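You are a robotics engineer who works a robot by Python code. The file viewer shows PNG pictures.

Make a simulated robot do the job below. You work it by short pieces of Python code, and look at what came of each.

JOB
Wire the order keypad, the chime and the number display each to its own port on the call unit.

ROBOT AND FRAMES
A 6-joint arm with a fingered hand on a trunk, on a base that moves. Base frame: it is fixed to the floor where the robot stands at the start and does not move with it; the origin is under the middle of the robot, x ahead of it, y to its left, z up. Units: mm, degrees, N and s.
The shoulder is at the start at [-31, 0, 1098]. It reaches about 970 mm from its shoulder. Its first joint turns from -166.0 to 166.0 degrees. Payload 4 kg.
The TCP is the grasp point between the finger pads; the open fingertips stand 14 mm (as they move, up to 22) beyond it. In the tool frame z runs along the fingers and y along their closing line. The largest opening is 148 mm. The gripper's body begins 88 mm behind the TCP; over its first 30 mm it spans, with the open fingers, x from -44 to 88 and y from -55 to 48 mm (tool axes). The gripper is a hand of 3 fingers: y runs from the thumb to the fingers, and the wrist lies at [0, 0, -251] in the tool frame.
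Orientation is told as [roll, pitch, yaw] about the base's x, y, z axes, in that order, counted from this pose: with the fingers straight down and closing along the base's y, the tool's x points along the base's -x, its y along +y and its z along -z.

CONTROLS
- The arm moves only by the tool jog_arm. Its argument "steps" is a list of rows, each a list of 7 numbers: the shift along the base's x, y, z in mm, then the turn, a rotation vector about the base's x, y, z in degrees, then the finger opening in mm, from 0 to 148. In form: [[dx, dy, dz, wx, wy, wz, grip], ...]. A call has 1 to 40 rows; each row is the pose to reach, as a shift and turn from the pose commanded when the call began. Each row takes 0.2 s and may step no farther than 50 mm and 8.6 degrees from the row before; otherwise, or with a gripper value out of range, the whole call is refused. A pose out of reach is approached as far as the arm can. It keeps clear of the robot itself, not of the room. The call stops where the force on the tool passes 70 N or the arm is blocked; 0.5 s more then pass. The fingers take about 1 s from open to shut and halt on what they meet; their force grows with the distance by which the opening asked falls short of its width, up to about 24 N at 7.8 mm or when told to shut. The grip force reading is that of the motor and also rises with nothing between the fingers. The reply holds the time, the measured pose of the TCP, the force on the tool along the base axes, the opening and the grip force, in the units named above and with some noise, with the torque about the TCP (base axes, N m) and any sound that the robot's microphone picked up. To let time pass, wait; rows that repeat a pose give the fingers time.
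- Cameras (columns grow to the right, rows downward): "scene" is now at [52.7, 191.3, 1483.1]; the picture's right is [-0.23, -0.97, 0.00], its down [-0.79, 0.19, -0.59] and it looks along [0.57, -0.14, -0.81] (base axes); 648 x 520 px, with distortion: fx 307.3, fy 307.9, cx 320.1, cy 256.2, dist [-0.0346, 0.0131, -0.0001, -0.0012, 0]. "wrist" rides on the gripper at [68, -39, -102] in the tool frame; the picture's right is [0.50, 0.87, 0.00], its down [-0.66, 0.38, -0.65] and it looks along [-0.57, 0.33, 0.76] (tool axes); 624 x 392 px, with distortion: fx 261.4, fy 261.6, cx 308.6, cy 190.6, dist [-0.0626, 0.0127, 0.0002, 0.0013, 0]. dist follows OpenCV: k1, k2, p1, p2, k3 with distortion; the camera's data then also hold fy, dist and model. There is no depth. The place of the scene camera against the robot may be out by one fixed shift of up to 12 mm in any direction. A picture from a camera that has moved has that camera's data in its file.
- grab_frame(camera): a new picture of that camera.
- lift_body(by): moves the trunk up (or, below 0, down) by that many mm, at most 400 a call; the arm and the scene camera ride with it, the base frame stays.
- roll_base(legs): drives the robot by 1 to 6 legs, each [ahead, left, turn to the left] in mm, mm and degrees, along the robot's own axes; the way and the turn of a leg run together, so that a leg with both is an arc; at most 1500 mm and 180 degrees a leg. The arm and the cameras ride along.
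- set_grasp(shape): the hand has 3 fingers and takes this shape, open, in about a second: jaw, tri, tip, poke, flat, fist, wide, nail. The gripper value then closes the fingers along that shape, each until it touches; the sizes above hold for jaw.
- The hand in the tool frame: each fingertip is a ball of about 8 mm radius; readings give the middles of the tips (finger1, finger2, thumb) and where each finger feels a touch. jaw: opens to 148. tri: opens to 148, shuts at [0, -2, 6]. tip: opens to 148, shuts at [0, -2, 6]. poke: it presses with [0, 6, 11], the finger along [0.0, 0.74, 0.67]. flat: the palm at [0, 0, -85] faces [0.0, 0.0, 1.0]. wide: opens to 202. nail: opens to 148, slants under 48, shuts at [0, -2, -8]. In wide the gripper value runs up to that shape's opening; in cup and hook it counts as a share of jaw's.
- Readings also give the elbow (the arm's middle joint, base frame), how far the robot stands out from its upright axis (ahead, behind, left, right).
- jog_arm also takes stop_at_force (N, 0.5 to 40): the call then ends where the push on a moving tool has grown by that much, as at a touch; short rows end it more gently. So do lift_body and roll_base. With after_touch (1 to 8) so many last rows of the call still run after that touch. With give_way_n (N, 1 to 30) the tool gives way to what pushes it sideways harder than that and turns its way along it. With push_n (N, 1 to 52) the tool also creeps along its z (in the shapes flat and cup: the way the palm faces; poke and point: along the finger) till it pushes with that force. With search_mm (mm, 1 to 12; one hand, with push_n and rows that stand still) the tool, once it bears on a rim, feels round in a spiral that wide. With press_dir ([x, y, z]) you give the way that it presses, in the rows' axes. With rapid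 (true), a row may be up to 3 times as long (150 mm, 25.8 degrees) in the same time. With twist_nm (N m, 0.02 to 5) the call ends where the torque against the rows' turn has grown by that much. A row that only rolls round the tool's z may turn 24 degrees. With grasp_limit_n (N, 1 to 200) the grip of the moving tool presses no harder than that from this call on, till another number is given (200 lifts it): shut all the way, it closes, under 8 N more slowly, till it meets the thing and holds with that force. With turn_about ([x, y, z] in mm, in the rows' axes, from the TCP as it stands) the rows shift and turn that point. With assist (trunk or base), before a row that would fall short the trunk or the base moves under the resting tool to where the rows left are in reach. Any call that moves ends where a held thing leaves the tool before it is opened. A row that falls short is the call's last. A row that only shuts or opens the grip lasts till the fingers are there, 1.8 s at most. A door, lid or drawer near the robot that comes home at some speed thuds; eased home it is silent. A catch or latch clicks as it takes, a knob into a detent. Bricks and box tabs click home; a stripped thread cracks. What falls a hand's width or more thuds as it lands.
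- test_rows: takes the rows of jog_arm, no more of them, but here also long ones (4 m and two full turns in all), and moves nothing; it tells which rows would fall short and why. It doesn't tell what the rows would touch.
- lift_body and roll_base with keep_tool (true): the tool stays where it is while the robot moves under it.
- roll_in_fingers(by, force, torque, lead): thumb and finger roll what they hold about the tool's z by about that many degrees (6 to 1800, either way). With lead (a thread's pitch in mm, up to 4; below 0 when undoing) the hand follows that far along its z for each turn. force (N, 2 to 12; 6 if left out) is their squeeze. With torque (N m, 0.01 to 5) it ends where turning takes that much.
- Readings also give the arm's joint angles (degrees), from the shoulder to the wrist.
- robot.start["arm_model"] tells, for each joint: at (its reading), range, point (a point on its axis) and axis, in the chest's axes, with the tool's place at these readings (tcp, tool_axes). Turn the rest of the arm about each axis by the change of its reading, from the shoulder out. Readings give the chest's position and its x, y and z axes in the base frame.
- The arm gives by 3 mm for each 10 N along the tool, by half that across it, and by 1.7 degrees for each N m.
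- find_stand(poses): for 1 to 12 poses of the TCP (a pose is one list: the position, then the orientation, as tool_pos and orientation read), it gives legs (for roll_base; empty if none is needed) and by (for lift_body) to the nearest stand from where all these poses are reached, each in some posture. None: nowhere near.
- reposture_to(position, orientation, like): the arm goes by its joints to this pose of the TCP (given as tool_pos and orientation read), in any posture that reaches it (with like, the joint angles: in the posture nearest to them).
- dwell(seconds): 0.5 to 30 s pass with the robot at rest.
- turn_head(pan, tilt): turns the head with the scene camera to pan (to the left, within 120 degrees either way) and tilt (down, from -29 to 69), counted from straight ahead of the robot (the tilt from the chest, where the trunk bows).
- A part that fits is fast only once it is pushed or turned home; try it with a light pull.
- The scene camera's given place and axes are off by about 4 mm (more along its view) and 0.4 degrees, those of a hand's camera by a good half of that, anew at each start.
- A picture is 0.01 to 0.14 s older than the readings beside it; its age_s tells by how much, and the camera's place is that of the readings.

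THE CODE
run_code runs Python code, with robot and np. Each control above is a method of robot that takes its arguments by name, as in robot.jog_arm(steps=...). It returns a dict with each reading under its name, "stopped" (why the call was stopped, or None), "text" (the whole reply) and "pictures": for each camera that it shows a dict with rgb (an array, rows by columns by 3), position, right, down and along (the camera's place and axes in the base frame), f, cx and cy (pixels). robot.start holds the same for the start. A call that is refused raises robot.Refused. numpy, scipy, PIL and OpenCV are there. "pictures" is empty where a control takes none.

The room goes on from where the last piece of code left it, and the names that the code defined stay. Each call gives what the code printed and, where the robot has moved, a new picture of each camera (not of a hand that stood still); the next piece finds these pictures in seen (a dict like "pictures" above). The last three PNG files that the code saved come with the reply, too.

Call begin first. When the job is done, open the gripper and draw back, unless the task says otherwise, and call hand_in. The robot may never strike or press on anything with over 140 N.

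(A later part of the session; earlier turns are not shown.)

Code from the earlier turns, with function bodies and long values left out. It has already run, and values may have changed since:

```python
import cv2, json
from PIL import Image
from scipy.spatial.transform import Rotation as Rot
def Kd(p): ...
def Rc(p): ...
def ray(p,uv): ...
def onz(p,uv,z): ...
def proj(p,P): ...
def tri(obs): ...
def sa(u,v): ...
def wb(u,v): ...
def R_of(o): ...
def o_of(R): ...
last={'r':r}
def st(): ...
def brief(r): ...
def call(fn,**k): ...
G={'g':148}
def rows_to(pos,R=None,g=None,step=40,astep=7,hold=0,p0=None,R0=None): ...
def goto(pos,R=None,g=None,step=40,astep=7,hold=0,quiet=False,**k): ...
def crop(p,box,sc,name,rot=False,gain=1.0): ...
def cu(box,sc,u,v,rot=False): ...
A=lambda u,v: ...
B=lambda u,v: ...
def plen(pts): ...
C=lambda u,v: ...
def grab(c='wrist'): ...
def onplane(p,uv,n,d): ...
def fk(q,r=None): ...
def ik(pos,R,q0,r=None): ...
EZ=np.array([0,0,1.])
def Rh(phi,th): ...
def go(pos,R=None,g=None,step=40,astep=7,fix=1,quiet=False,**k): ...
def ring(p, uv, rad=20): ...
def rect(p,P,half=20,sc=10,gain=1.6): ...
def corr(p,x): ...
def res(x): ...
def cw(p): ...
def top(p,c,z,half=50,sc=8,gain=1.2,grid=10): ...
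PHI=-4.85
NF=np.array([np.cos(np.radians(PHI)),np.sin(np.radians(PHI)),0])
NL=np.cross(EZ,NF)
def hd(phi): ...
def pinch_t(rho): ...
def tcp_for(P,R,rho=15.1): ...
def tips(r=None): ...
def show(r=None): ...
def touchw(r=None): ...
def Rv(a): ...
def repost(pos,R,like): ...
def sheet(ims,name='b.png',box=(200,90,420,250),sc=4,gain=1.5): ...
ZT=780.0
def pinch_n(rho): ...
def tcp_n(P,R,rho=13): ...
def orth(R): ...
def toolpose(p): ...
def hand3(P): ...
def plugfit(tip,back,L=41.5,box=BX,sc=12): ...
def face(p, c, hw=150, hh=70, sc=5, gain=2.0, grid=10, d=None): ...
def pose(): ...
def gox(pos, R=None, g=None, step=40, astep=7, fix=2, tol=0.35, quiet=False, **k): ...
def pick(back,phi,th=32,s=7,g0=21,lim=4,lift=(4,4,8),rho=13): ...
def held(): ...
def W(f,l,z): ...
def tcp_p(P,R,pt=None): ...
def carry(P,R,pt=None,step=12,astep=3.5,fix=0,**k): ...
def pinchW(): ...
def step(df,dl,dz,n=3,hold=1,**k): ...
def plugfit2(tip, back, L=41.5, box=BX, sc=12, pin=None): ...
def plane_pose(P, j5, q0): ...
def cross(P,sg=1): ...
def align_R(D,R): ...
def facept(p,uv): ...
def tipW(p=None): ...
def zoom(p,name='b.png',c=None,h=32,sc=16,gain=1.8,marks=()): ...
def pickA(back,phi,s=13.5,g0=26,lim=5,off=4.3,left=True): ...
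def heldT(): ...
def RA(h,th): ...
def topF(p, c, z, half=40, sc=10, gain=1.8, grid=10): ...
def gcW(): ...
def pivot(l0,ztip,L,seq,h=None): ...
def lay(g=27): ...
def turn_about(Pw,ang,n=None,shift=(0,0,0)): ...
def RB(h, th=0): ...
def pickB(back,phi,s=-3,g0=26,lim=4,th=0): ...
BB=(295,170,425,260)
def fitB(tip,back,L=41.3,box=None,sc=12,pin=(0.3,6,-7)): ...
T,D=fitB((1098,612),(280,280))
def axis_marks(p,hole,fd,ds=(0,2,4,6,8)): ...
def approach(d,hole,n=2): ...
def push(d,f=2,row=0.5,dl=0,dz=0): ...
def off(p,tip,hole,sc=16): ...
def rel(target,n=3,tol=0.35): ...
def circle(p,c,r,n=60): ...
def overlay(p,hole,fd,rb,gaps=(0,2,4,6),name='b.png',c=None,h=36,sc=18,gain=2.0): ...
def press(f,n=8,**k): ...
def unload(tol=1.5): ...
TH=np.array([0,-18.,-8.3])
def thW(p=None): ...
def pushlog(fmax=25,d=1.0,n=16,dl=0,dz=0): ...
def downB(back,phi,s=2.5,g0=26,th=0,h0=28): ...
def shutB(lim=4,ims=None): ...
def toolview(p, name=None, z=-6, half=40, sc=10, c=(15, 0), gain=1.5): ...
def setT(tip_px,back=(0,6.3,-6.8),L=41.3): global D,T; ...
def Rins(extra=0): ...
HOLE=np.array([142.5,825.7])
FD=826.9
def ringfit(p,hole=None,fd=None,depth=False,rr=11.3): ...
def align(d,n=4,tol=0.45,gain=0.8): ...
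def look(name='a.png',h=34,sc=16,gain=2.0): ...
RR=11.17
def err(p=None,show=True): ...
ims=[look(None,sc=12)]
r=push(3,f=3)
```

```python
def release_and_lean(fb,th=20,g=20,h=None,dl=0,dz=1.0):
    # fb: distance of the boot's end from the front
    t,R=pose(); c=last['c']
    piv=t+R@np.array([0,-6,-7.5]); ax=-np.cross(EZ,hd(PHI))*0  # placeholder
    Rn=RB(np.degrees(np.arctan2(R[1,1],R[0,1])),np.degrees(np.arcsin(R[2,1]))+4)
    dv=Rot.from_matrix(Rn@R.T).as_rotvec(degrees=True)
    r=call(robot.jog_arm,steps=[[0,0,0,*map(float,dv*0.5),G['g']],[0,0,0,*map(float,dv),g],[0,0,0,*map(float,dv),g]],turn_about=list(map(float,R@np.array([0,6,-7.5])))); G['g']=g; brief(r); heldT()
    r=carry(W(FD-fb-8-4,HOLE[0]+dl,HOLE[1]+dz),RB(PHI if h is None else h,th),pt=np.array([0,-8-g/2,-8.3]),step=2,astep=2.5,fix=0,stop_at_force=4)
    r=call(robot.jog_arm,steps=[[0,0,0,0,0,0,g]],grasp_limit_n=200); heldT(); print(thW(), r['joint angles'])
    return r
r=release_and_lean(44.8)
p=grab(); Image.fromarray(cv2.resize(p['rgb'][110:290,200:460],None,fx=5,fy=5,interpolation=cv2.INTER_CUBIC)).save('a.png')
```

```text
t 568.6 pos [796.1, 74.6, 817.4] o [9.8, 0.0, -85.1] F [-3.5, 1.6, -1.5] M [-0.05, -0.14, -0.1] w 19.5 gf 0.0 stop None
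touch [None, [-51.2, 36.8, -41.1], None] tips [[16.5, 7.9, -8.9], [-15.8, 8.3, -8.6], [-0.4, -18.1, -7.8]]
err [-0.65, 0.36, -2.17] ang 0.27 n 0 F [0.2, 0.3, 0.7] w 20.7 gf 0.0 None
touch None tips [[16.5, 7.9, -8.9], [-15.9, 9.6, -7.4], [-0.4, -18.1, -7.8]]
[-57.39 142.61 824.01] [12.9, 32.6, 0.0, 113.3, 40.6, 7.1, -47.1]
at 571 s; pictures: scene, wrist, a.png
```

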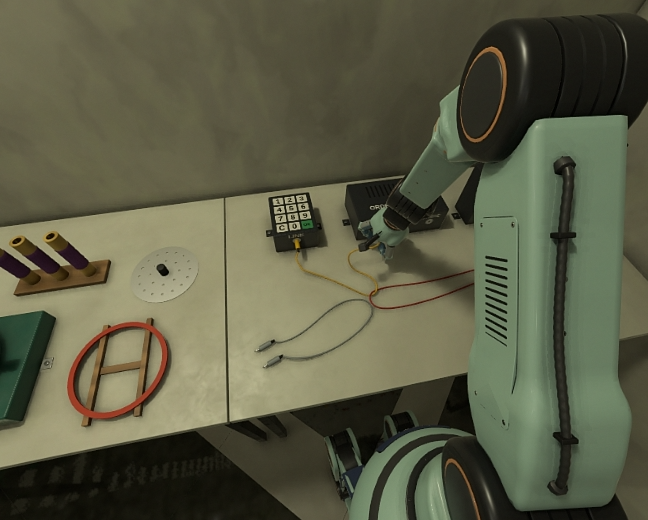

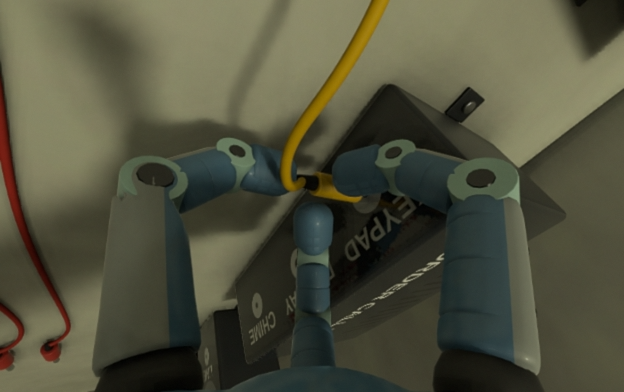

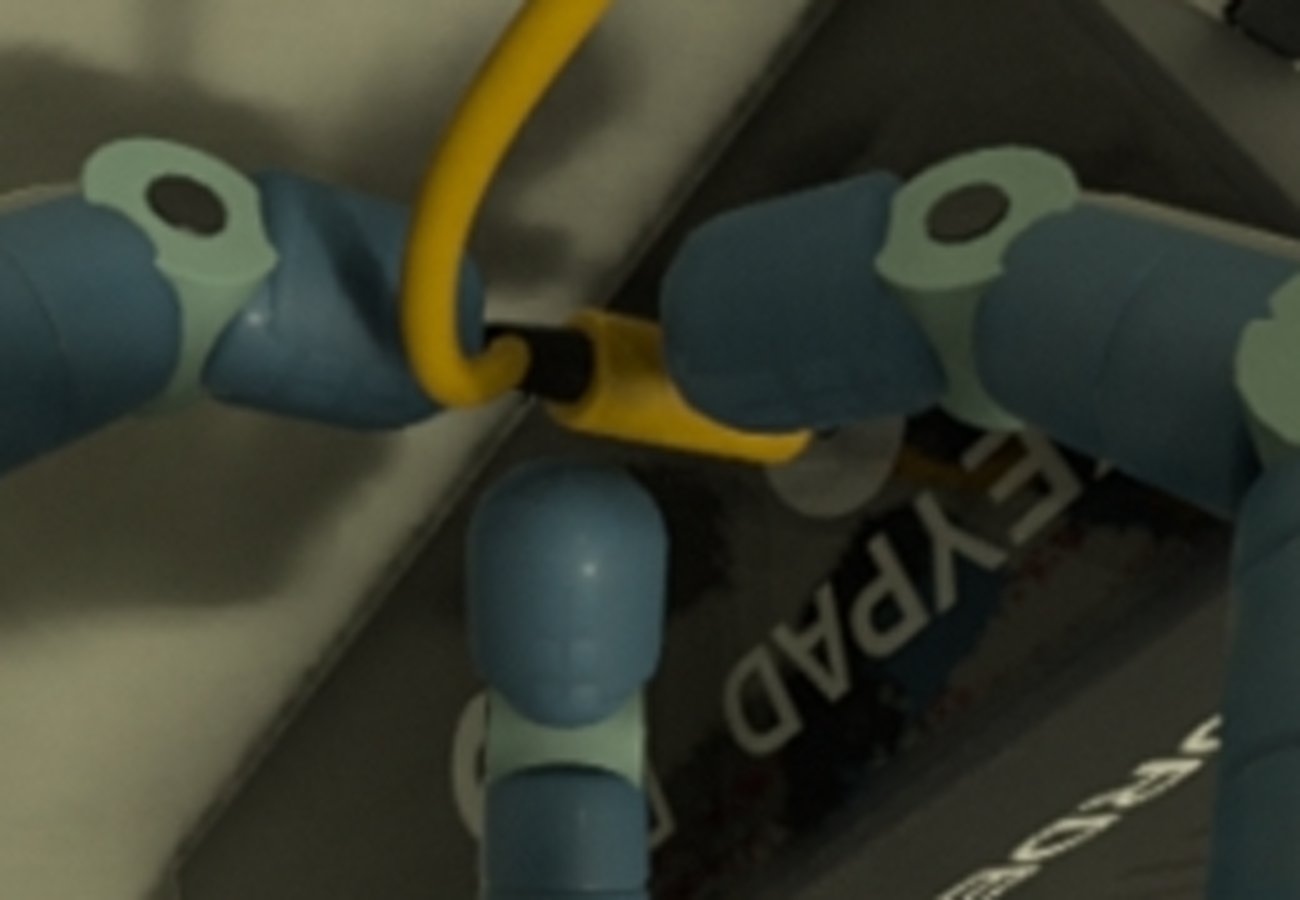

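```python
r=step(1.5,0,2.5,n=3); print(thW()); heldT()
r=pushlog(22,1.3,22)
p=grab(); Image.fromarray(cv2.resize(p['rgb'][110:290,200:460],None,fx=5,fy=5,interpolation=cv2.INTER_CUBIC)).save('a.png')
```

```text
[-55.7  141.54 828.5 ]
touch None tips [[16.5, 7.9, -8.9], [-15.9, 9.6, -7.4], [-0.4, -18.1, -7.8]]
0 thumb [-54.1 142.  828.2] F -1.2 0.2 -0.1 M [0.0, 0.0, 0.03] w 20.8 gf 0.1 None None None
1 thumb [-54.4 141.8 829. ] F -2.7 -0.3 0.7 M [0.03, -0.03, -0.02] w 20.6 gf 0.1 [None, None, [0.2, -12.4, -5.1]] None None
2 thumb [-52.1 142.2 830.4] F -3.8 0.1 0.5 M [0.01, -0.04, -0.01] w 20.8 gf 0.0 [None, None, [0.1, -12.4, -5.9]] None None
3 thumb [-50.3 142.6 827.7] F -4.8 0.2 0.2 M [0.04, -0.03, 0.02] w 20.4 gf 0.1 [None, None, [0.1, -12.5, -4.7]] None None
4 thumb [-51.4 142.9 829.2] F -6.0 0.2 0.0 M [0.01, -0.03, -0.01] w 21.0 gf 0.0 [None, None, [-0.5, -11.7, -6.7]] None None
5 thumb [-50.4 142.2 829.2] F -8.5 0.7 0.2 M [0.02, 0.0, 0.0] w 21.0 gf 0.1 [None, None, [0.1, -12.6, -4.6]] None None
6 thumb [-50.4 144.7 829.7] F -9.4 0.2 0.7 M [0.02, 0.0, 0.03] w 21.0 gf 0.0 [None, None, [0.6, -13.4, -5.0]] None None
7 thumb [-48.  144.1 828.8] F -10.9 -0.2 0.2 M [0.0, -0.02, 0.0] w 21.0 gf 0.1 [None, None, [0.0, -12.7, -5.6]] None None
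8 thumb [-47.7 143.7 829.1] F -12.8 -0.3 0.3 M [0.01, 0.0, 0.02] w 20.9 gf 0.1 [None, None, [0.5, -12.9, -5.5]] None None
9 thumb [-45.7 143.6 828.6] F -11.5 0.0 -0.7 M [0.02, 0.0, -0.02] w 20.9 gf 0.0 [None, None, [-0.4, -12.0, -5.6]] None None
10 thumb [-44.9 143.2 829.1] F -11.0 -0.1 -0.3 M [-0.02, -0.03, -0.01] w 20.3 gf 0.1 [None, None, [-0.1, -13.0, -5.5]] None None
11 thumb [-45.1 142.5 829.8] F -12.4 0.4 -0.7 M [0.01, 0.0, 0.0] w 20.9 gf 0.0 [None, None, [-0.3, -12.8, -4.6]] None None
12 thumb [-45.6 142.7 829.7] F -13.8 0.7 -0.5 M [0.01, -0.02, -0.03] w 21.0 gf 0.0 [None, None, [-0.3, -14.0, -4.3]] None None
13 thumb [-43.3 142.8 829.9] F -16.2 -0.8 -0.5 M [0.0, -0.05, 0.01] w 21.6 gf 0.0 [None, None, [0.0, -14.4, -5.3]] None None
14 thumb [-43.2 143.1 829.9] F -18.9 -0.9 -0.9 M [-0.01, -0.03, 0.08] w 20.8 gf 0.1 [[33.7, 29.3, -11.1], None, [0.1, -14.2, -5.1]] None None
15 thumb [-43.1 143.2 829.7] F -21.6 -1.1 -0.8 M [0.0, -0.02, 0.0] w 21.7 gf 0.1 [None, [-33.4, 28.5, -10.7], [0.4, -13.3, -5.6]] None None
16 thumb [-44.7 144.6 829.7] F -23.9 -1.5 -0.2 M [0.0, -0.05, 0.05] w 21.7 gf 0.1 [None, None, [-0.1, -14.2, -5.9]] None None
at 587 s; pictures: scene, wrist, a.png
```

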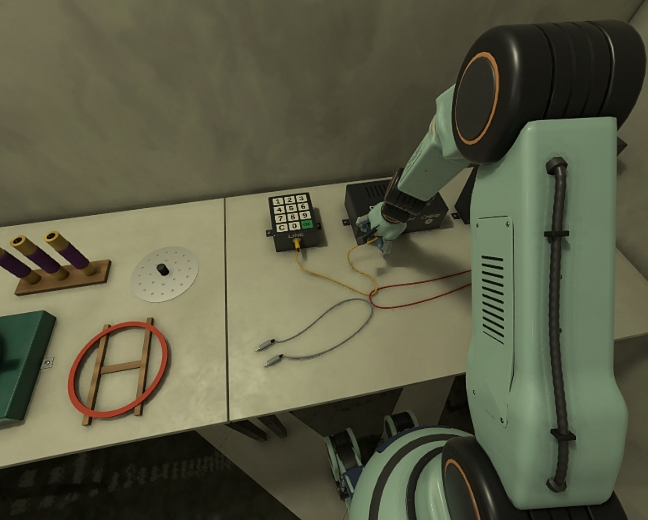

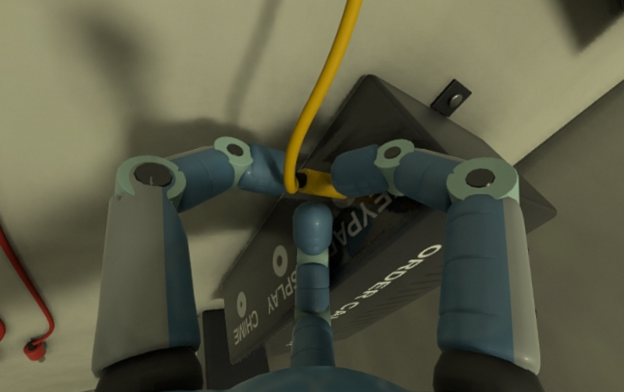

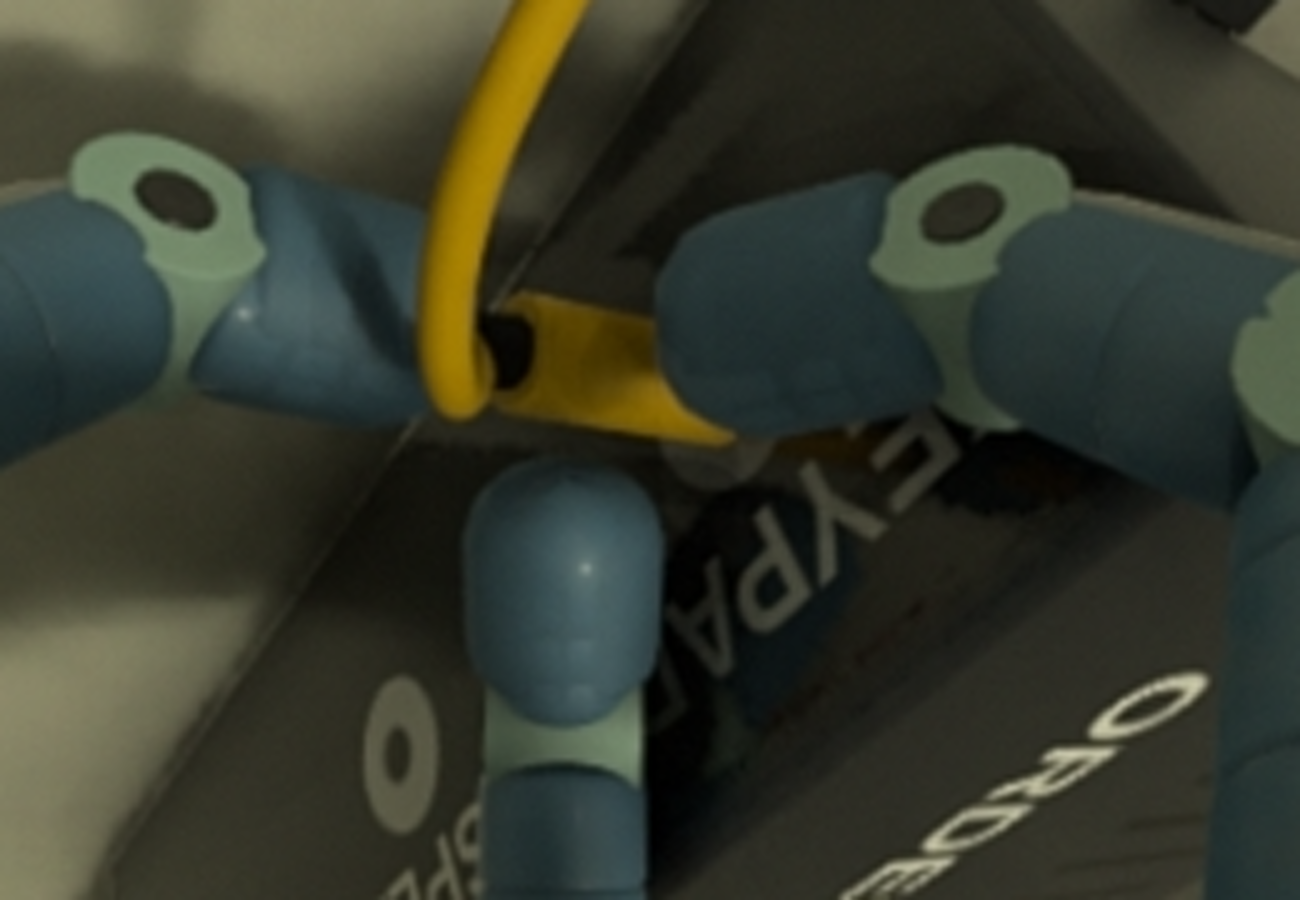

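```python
def check(rb=6.0,fb=38,h=None):
    r=step(-18,0,0,n=6)
    r=carry(W(FD-fb-8-16,HOLE[0],HOLE[1]+4),RB(PHI if h is None else h,3),pt=TH,step=6,astep=4,fix=0,stop_at_force=5)
    r=call(robot.jog_arm,steps=[[0,0,0,0,0,0,30]]*2); G['g']=30; brief(r); heldT()
    p=grab(); c=ringfit(p); print(c,last['ring']); overlay(p,c,FD,rb); return p
p=check()
```

```text
err [-1.04, -0.31, 0.62] ang 0.48 n 0 F [0.4, 0.1, 0.1] w 19.7 gf 0.0 None
t 592.0 pos [793.3, 75.1, 823.0] o [2.6, -0.2, -94.8] F [-0.4, -0.3, -0.5] M [0.02, 0.01, -0.03] w 29.0 gf 0.1 stop None
touch None tips [[19.8, 11.3, -8.1], [-20.0, 11.5, -8.3], [-0.6, -22.7, -7.8]]
[142.08 824.19] (61, np.float64(11.351240824882446), np.float64(0.11560029747805804))
at 592 s; pictures: scene, wrist, b.png
```

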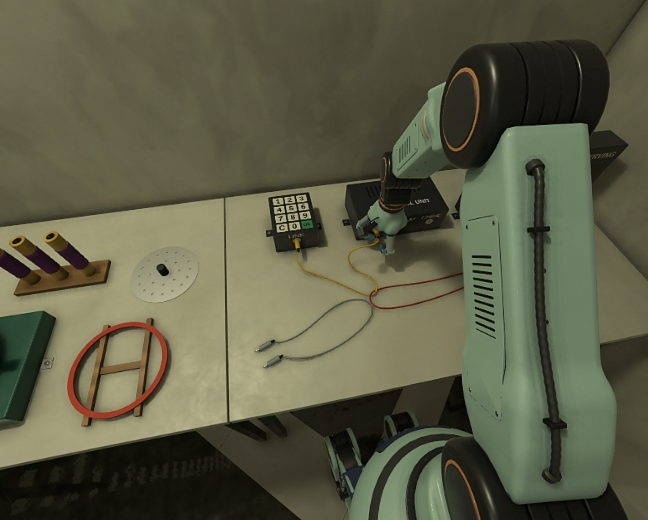

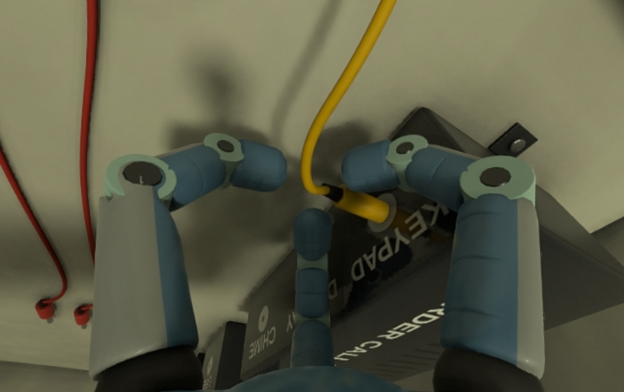

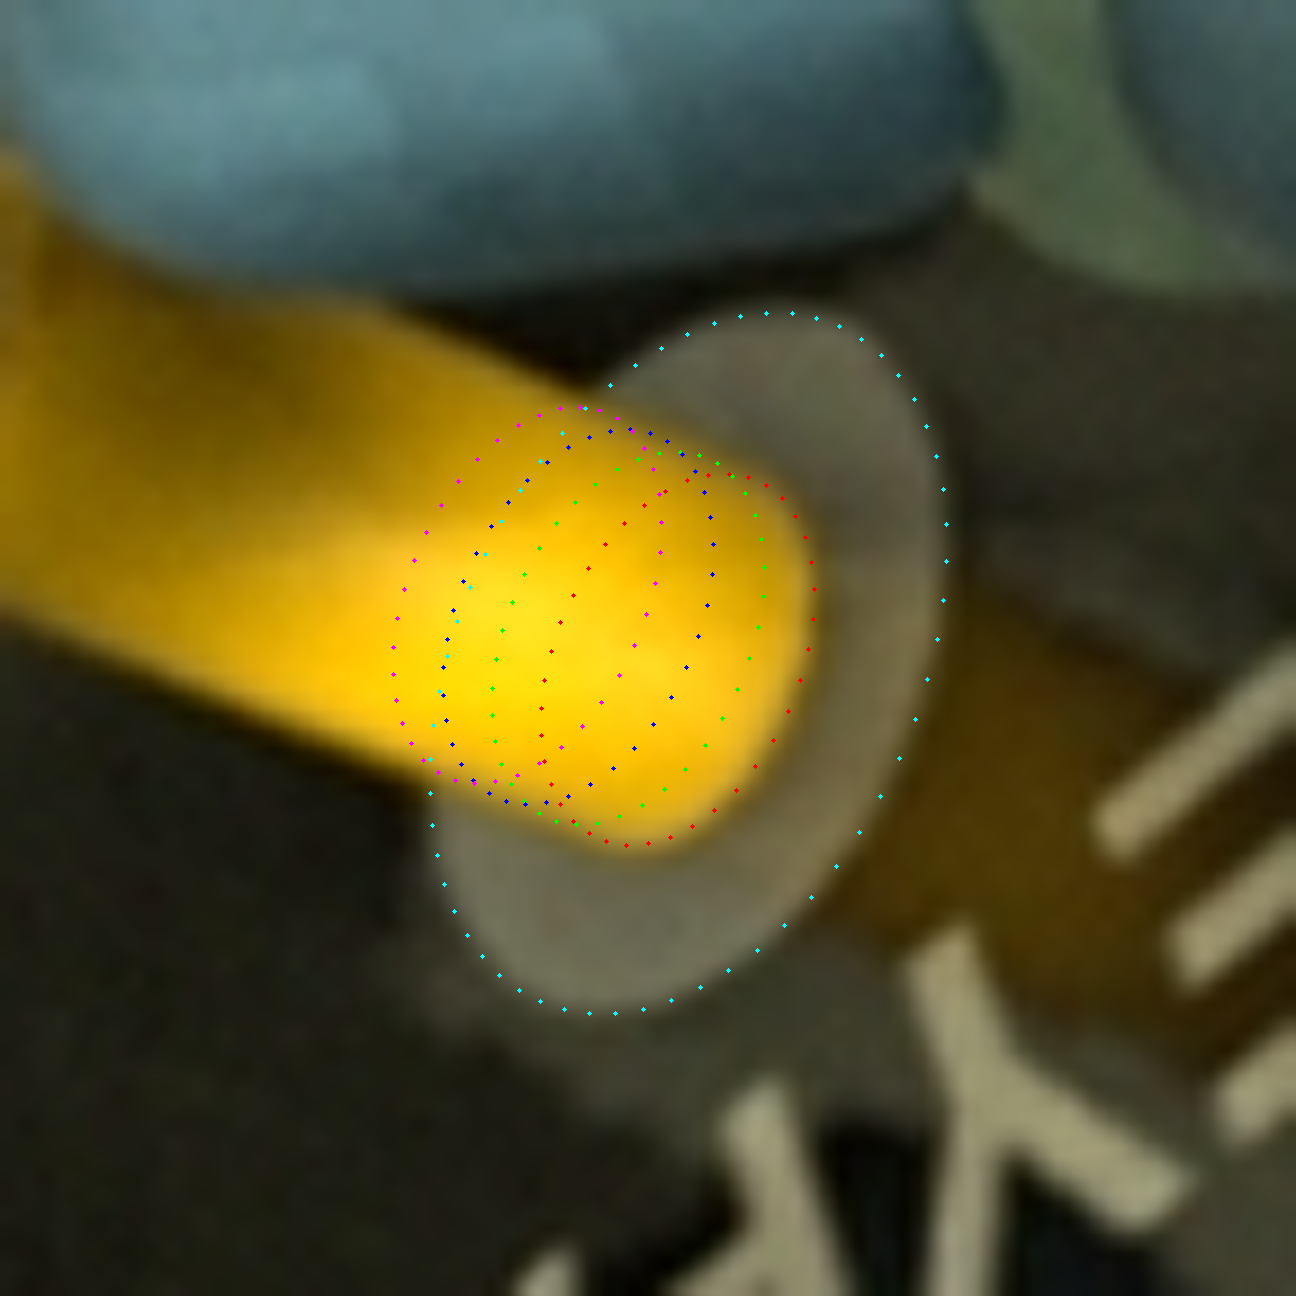

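```python
r=step(0,-2,25,n=4,stop_at_force=3); brief(r)
r=gox([700,40,ZT+130],RB(PHI),g=60,step=20,fix=0)
r=call(robot.roll_base,legs=[[-50,0,0],[0,-330,0]]); print(r['robot x, y, heading'],r['stopped']); brief(r)
r=call(robot.turn_head,pan=-10,tilt=55)
s=grab('scene'); Image.fromarray(cv2.resize(s['rgb'],None,fx=2,fy=2,interpolation=cv2.INTER_CUBIC)).save('c.png')
```

```text
t 593.5 pos [791.7, 72.8, 849.3] o [2.6, -0.2, -94.8] F [0.8, 0.5, -0.7] M [0.01, 0.0, -0.02] w 29.0 gf 0.0 stop None
err [0.77, 3.64, -1.29] ang 0.32 n 0 F [0.0, -0.4, -0.6] w 58.9 gf 0.0 None
[244.9, -146.0, 0.0] None
t 599.4 pos [648.5, -289.7, 908.9] o [0.3, 0.0, -94.9] F [-0.4, -0.3, 0.3] M [0.01, -0.01, 0.0] w 58.9 gf 0.0 stop None
at 600 s; pictures: scene, wrist, c.png
```

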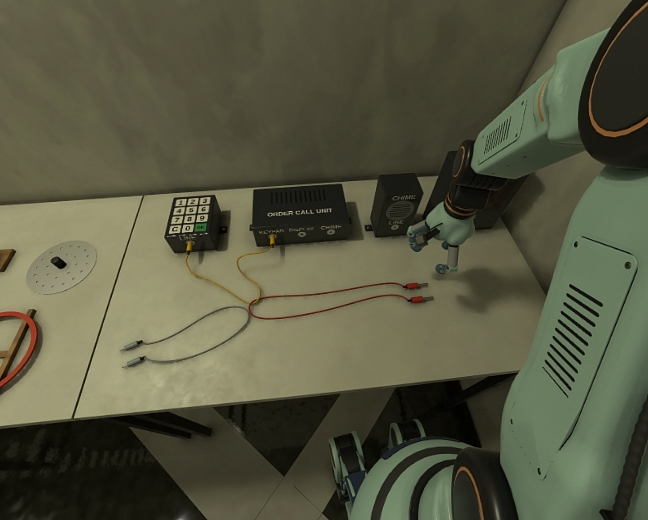

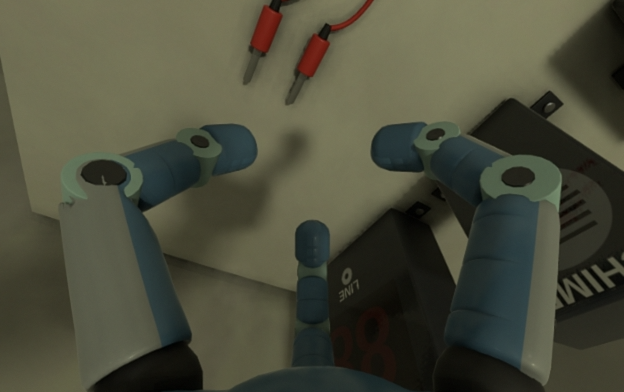

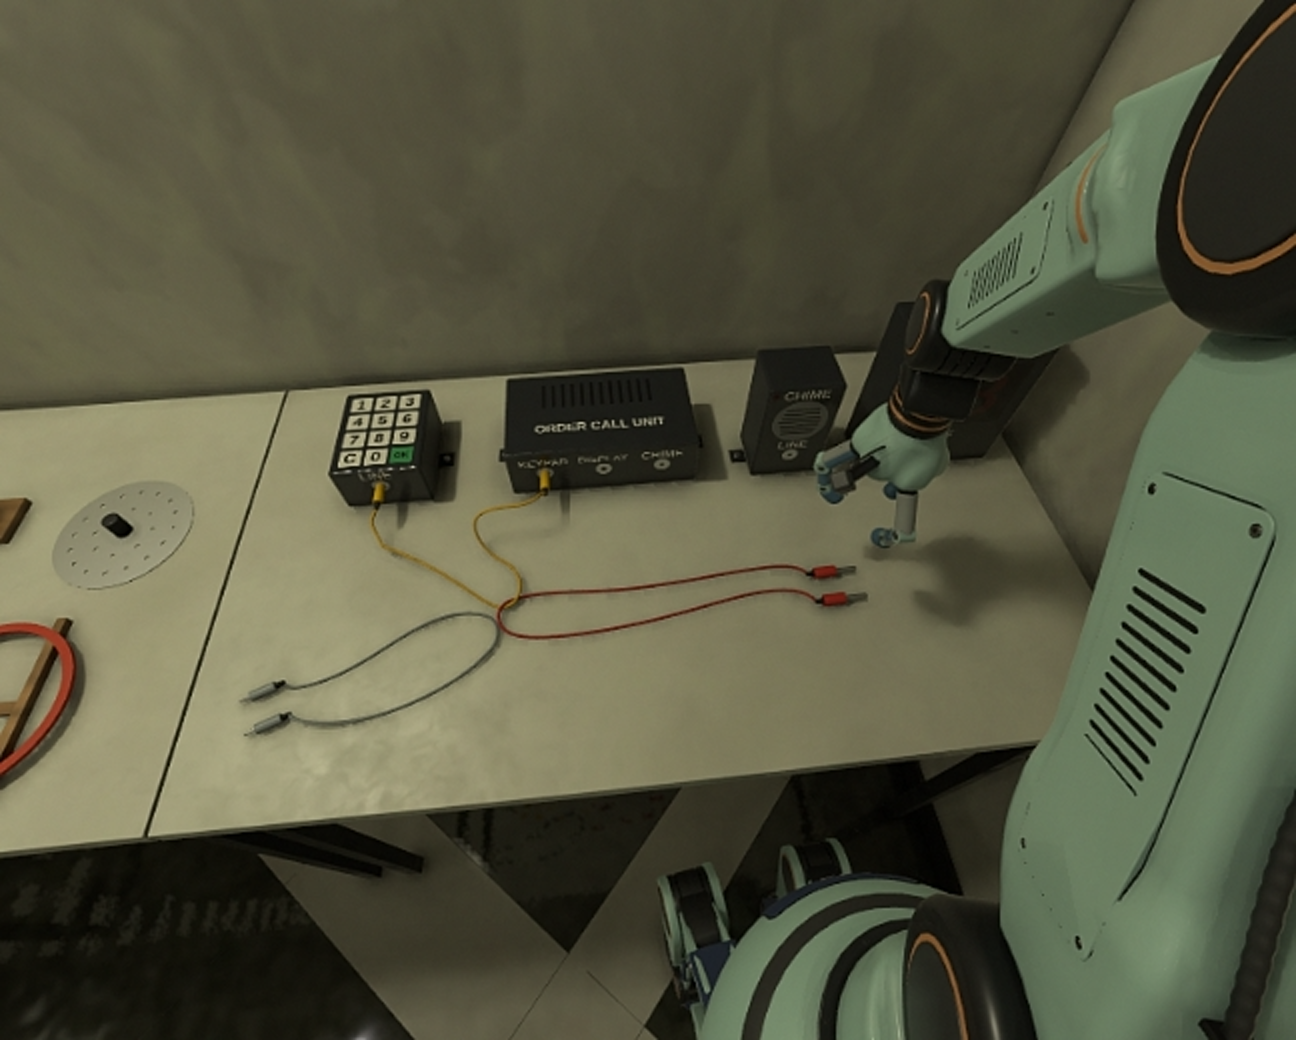

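```python
r=gox([630,-255,ZT+75],RB(-85),g=80,fix=0); print(r['joint angles'])
p=grab(); Image.fromarray(top(cw(p),(620,-250),ZT+7.5,half=80,sc=7)).save('a.png')
```

```text
err [1.36, 0.27, 0.33] ang 0.19 n 0 F [-0.2, -0.3, -0.6] w 79.7 gf 0.0 None
[14.6, 24.1, 0.0, 119.2, 4.7, 28.2, 66.5]
at 603 s; pictures: scene, wrist, a.png
```

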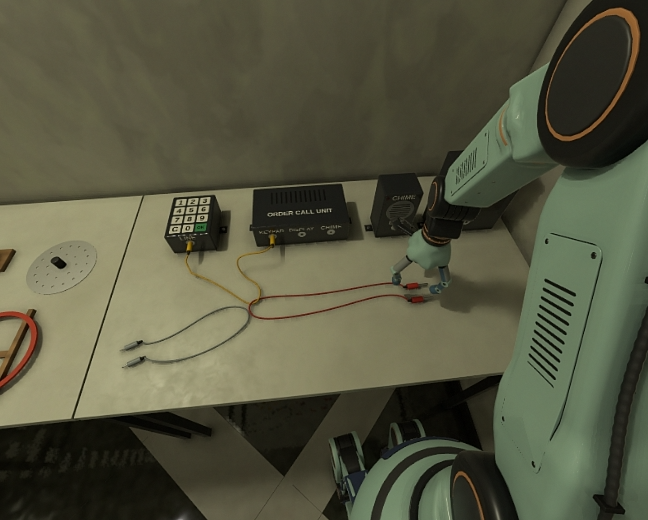

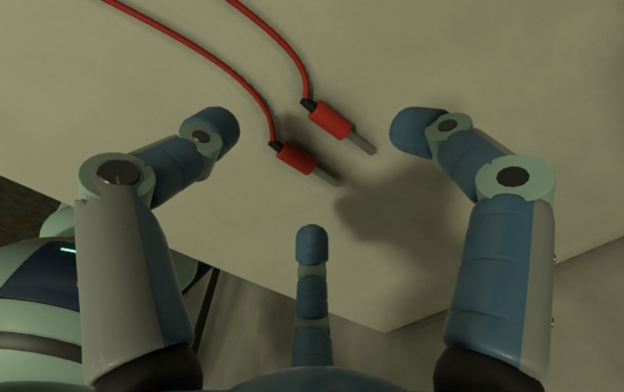

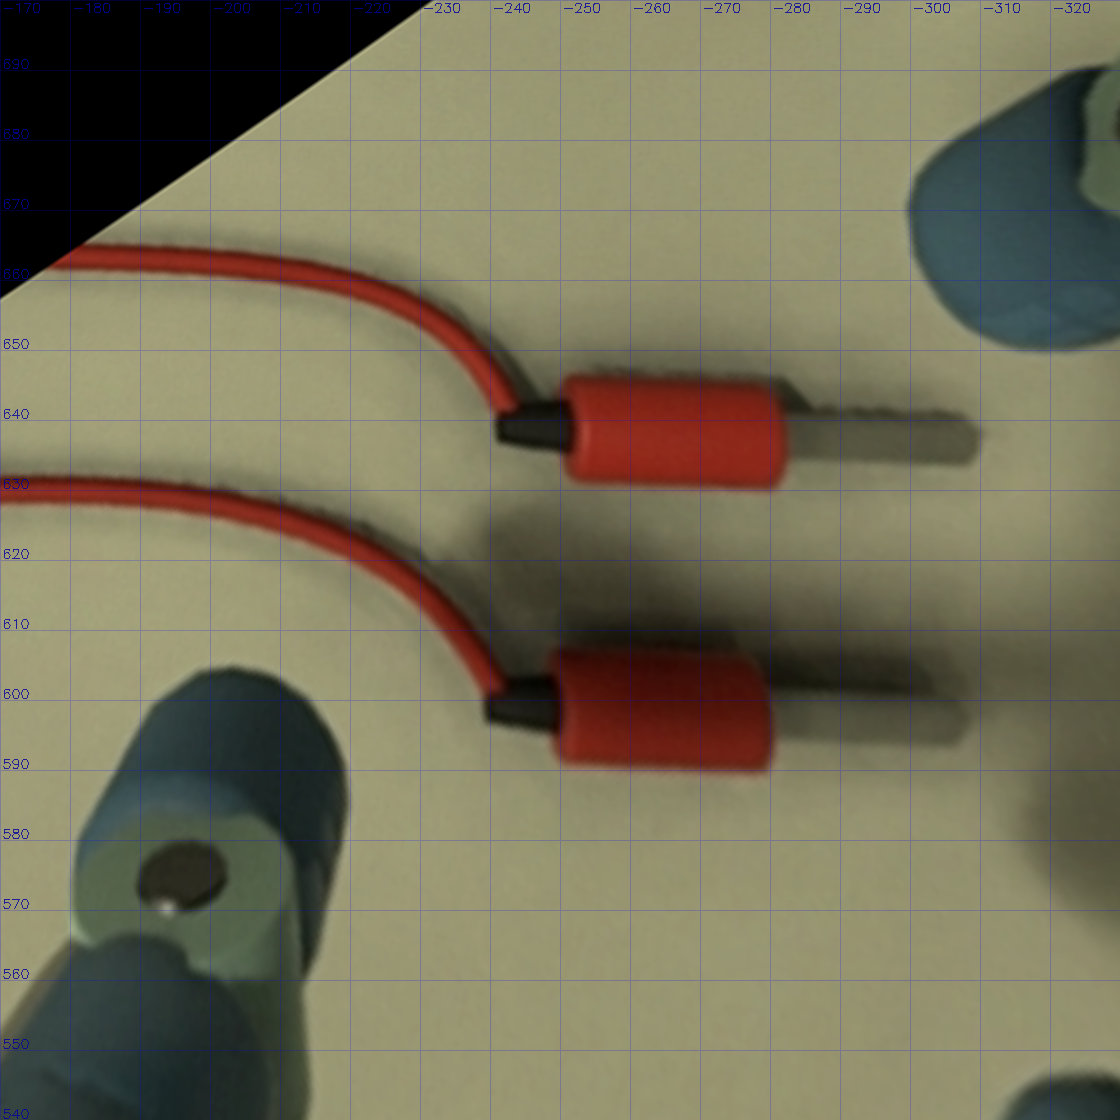

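```python
r=gox([610,-262,ZT+60],Rv(80),g=40,fix=0)
r=gox([604,-264,ZT+45],Rv(178),g=31,fix=0); print(r['joint angles'])
r=pickA((599,-249.5),-92,s=14,g0=31,off=4.6,left=False)
```

```text
err [0.16, 1.01, 2.31] ang 0.31 n 0 F [-0.1, 0.4, 0.1] w 39.0 gf 0.0 None
err [-0.45, -1.78, -2.5] ang 0.20 n 0 F [-0.5, -0.1, 0.8] w 30.3 gf 0.1 None
[16.9, 26.8, 0.0, 123.8, 6.7, 21.0, -141.2]
err [-0.21, 0.34, -0.66] ang 0.14 n 0 F [0.4, 0.6, 1.0] w 30.3 gf 0.0 None
err [-0.27, -1.04, 0.99] ang 0.53 n 2 F [0.8, -0.1, -0.4] w 30.3 gf 0.1 None
t 615.1 pos [602.5, -265.1, 780.1] o [0.3, -0.3, 28.4] F [0.2, -0.9, 1.0] M [-0.02, 0.03, 0.01] w 30.8 gf 0.0 stop stopped in row 11: the force on the tool changed by as much as was asked; the commanded pose now lies on the row's line, as far along as the tool got
t 616.0 pos [602.6, -265.2, 779.8] o [0.3, -0.3, 28.4] F [0.5, -0.8, 1.6] M [-0.02, -0.01, 0.01] w 31.2 gf 0.0 stop None
[None, [615.4, -250.8, 0.6], [613.9, -286.1, -0.6]]
t 617.9 pos [601.1, -265.3, 778.9] o [0.4, -0.3, 28.4] F [0.0, 0.1, 3.7] M [0.0, 0.0, -0.03] w 19.8 gf 4.8 stop None
t 618.6 pos [603.1, -262.8, 786.8] o [0.4, -0.3, 28.4] F [1.0, -0.9, -0.4] M [-0.01, -0.02, -0.01] w 19.1 gf 3.5 stop None
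touch [[10.5, 5.1, -7.8], [-9.5, 10.9, -9.0], [3.2, -12.0, -8.4]] tips [[15.8, 8.7, -8.3], [-13.4, 7.2, -8.6], [-0.1, -17.2, -8.8]]
at 619 s; pictures: scene, wrist, b.png
```

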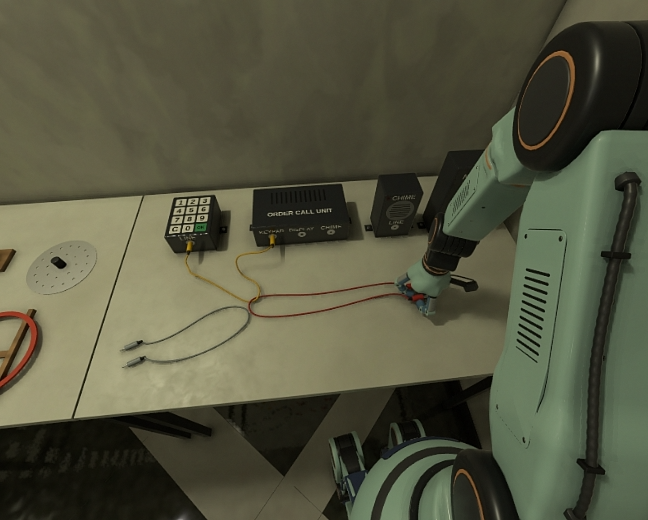

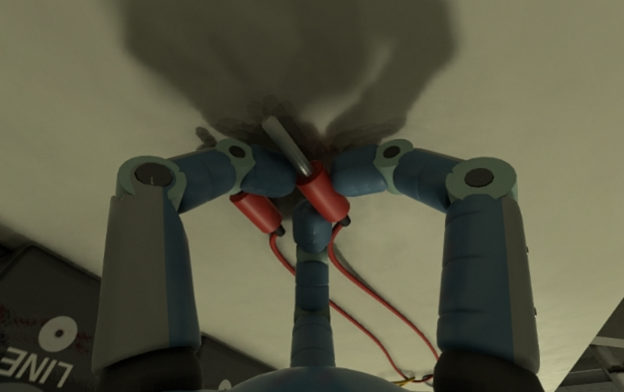

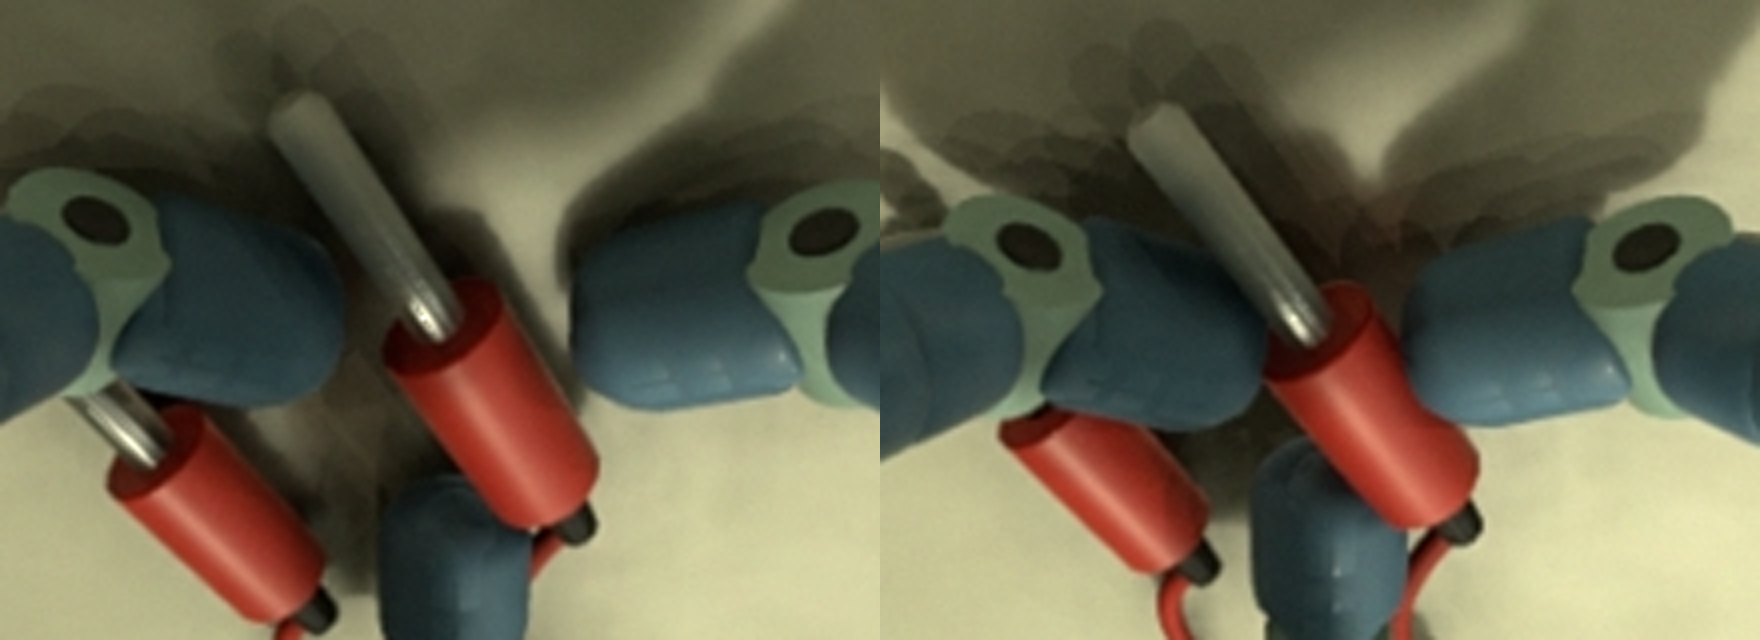

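```python
r=call(robot.jog_arm,steps=[[-4*(i+1),0.6*(i+1),0,0,0,0,0] for i in range(7)]); brief(r)
lay(g=31)
r=gox([610,-258,ZT+60],Rv(80),g=50,fix=0)
r=gox([635,-250,ZT+60],RB(-85),g=70,fix=0); print(r['joint angles'])
p=grab(); Image.fromarray(top(cw(p),(610,-255),ZT+7.5,half=70,sc=7)).save('a.png')
```

```text
t 620.4 pos [575.7, -259.9, 787.7] o [0.4, -0.3, 28.4] F [0.5, -0.6, -0.4] M [-0.02, -0.05, 0.02] w 19.1 gf 3.6 stop None
t 622.6 pos [574.9, -259.7, 780.1] o [0.4, -0.3, 28.4] F [-0.7, -0.2, -0.6] M [0.0, -0.04, 0.01] w 19.1 gf 4.0 stop stopped in row 8: the force on the tool changed by as much as was asked; the commanded pose now lies on the row's line, as far along as the tool got
err [-0.54, 2.67, -1.75] ang 0.33 n 0 F [0.1, -0.5, 0.7] w 49.3 gf 0.0 None
err [-1.15, 0.43, 1.49] ang 0.14 n 0 F [-0.1, 0.5, -0.1] w 69.8 gf 0.0 None
[13.8, 26.1, 0.0, 119.0, 4.8, 26.4, 67.0]
at 632 s; pictures: scene, wrist, a.png
```

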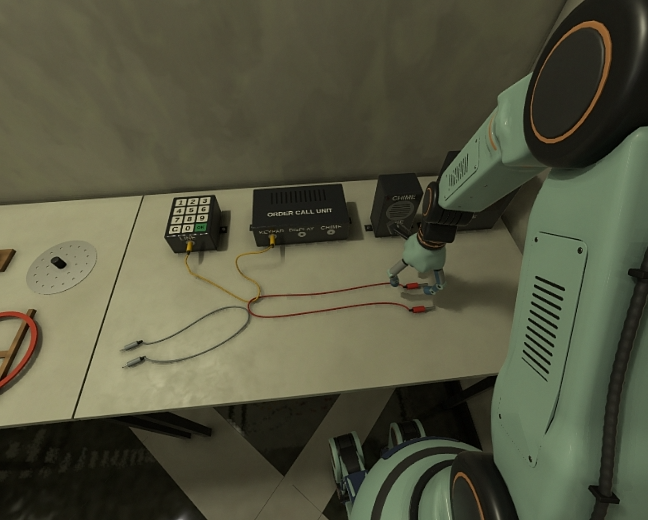

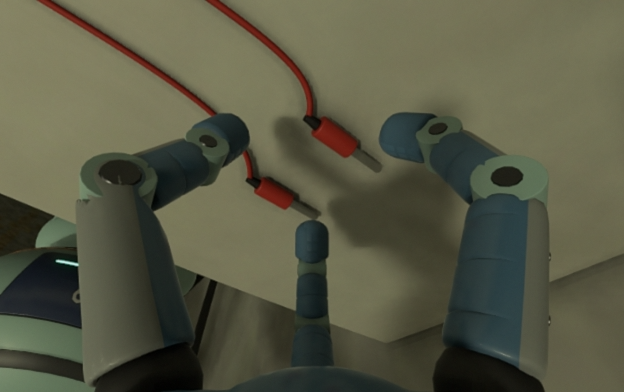

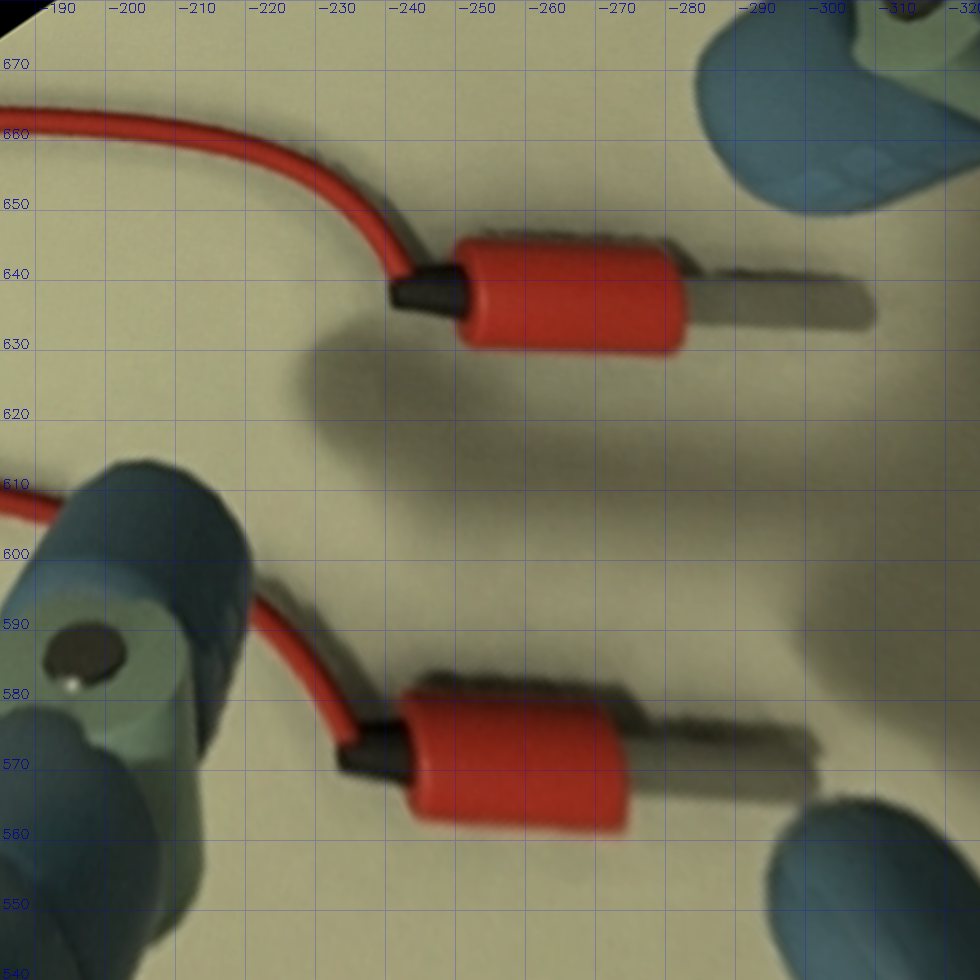

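```python
def comeB(back,phi,yaw=0,s=-2,g0=30,pinch=4,za=-7.5):
    h=phi+yaw; R=RB(h)
    pin=np.array([back[0],back[1],ZT])+pinch*hd(phi); c=pin-(pinch-s)*hd(h)
    gox(c-3*hd(h)+[0,0,35],R,g=g0,fix=0)
    gox(c+[0,0,17],R,g=g0,step=8,fix=1,tol=.8)
    r=call(robot.jog_arm,steps=[[0,0,-1.6*(i+1),0,0,0,g0] for i in range(14)],stop_at_force=3); brief(r)
    r=call(robot.jog_arm,steps=[[0,0,0,0,0,0,g0]]*3,push_n=2.5); brief(r); print(touchw())
    p=grab(); toolview(p,'a.png',z=za,half=45,c=(22,0)); return p
p=comeB((638,-251),-91.7,yaw=2,s=-2,g0=30)
```

```text
err [-1.49, -1.75, 0.91] ang 0.31 n 0 F [-0.5, 0.0, -0.3] w 41.7 gf 2.3 None
err [-1.93, 0.97, 1.05] ang 0.22 n 1 F [0.2, -0.5, -0.4] w 29.7 gf 0.1 None
t 637.5 pos [637.2, -248.0, 779.1] o [0.0, 0.1, -179.9] F [0.5, -0.5, -0.5] M [-0.01, -0.01, -0.03] w 30.4 gf 0.0 stop stopped in row 13: the force on the tool changed by as much as was asked; the commanded pose now lies on the row's line, as far along as the tool got
t 638.3 pos [637.2, -248.0, 778.9] o [0.0, 0.1, -179.9] F [0.3, -0.8, 2.9] M [0.01, 0.01, 0.02] w 30.2 gf 0.0 stop None
[[654.4, -257.3, -1.5], [620.7, -257.7, -1.4], [637.2, -224.7, -1.3]]
at 638 s; pictures: scene, wrist, a.png
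```

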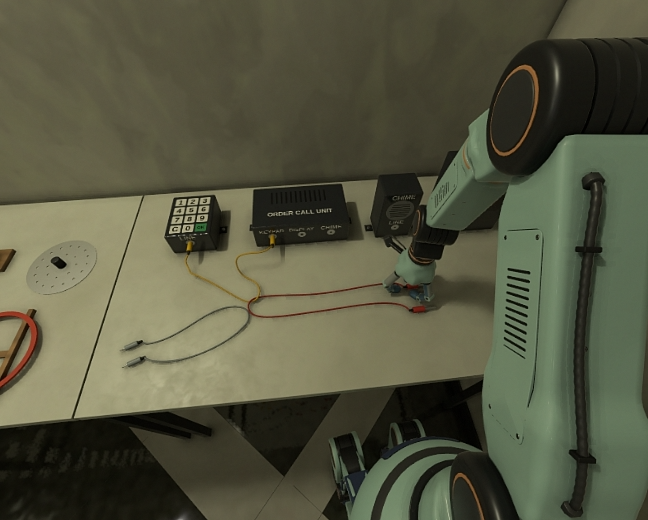

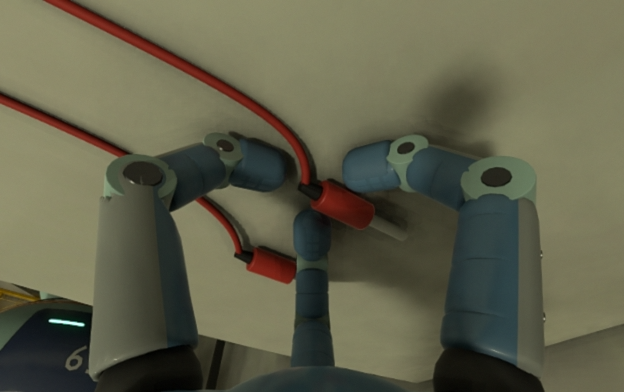

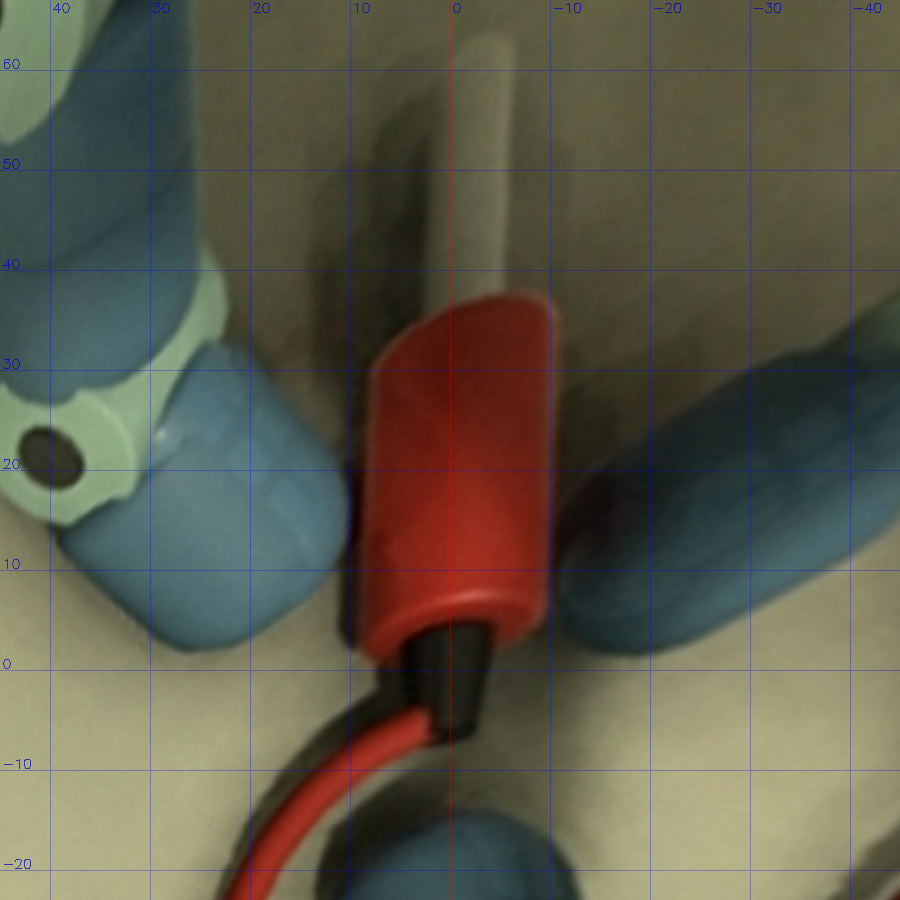

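```python
def closeB(lim=5,za=-7.5,half=45,c=(22,0)):
    r=call(robot.jog_arm,steps=[[0,0,0,0,0,0,0]]*6,push_n=2.5,grasp_limit_n=lim); brief(r); G['g']=0; heldT()
    ims=[toolview(grab(),z=za,half=half,c=c,sc=9)]
    if r['gripper_width']>9:
        r=call(robot.jog_arm,steps=[[0,0,2*(i+1),0,0,0,0] for i in range(8)]); brief(r); heldT()
        r=call(robot.dwell,seconds=1.5); heldT(); p=grab(); ims.append(toolview(p,z=za,half=half,c=c,sc=9)); crop(p,BB,12,'b.png',gain=1.5)
    Image.fromarray(np.hstack(ims)).save('a.png'); return r
r=closeB(6)
```

```text
t 639.9 pos [638.0, -246.5, 779.1] o [0.0, 0.1, -179.8] F [0.1, -0.8, 2.1] M [-0.02, 0.01, 0.0] w 14.0 gf 6.3 stop None
touch [[7.9, 7.0, -7.9], [-8.1, 6.4, -8.2], [0.8, -7.1, -9.6]] tips [[13.3, 6.7, -8.6], [-13.8, 5.2, -9.6], [-0.2, -14.2, -10.1]]
t 641.8 pos [638.2, -246.8, 794.3] o [0.0, 0.1, -179.9] F [-0.5, -0.6, -0.9] M [-0.04, -0.01, -0.01] w 12.9 gf 5.8 stop None
touch [[8.3, 6.6, -8.5], [-6.8, 5.4, -7.7], [0.5, -7.3, -9.1]] tips [[13.8, 6.7, -8.1], [-12.6, 5.5, -8.4], [-0.2, -14.2, -10.1]]
touch [[7.9, 5.1, -7.4], [-6.1, 6.1, -7.8], [0.3, -7.4, -9.5]] tips [[13.8, 6.7, -8.1], [-12.6, 5.5, -8.4], [-0.2, -14.2, -10.1]]
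at 643 s; pictures: scene, wrist, b.png, a.png
```

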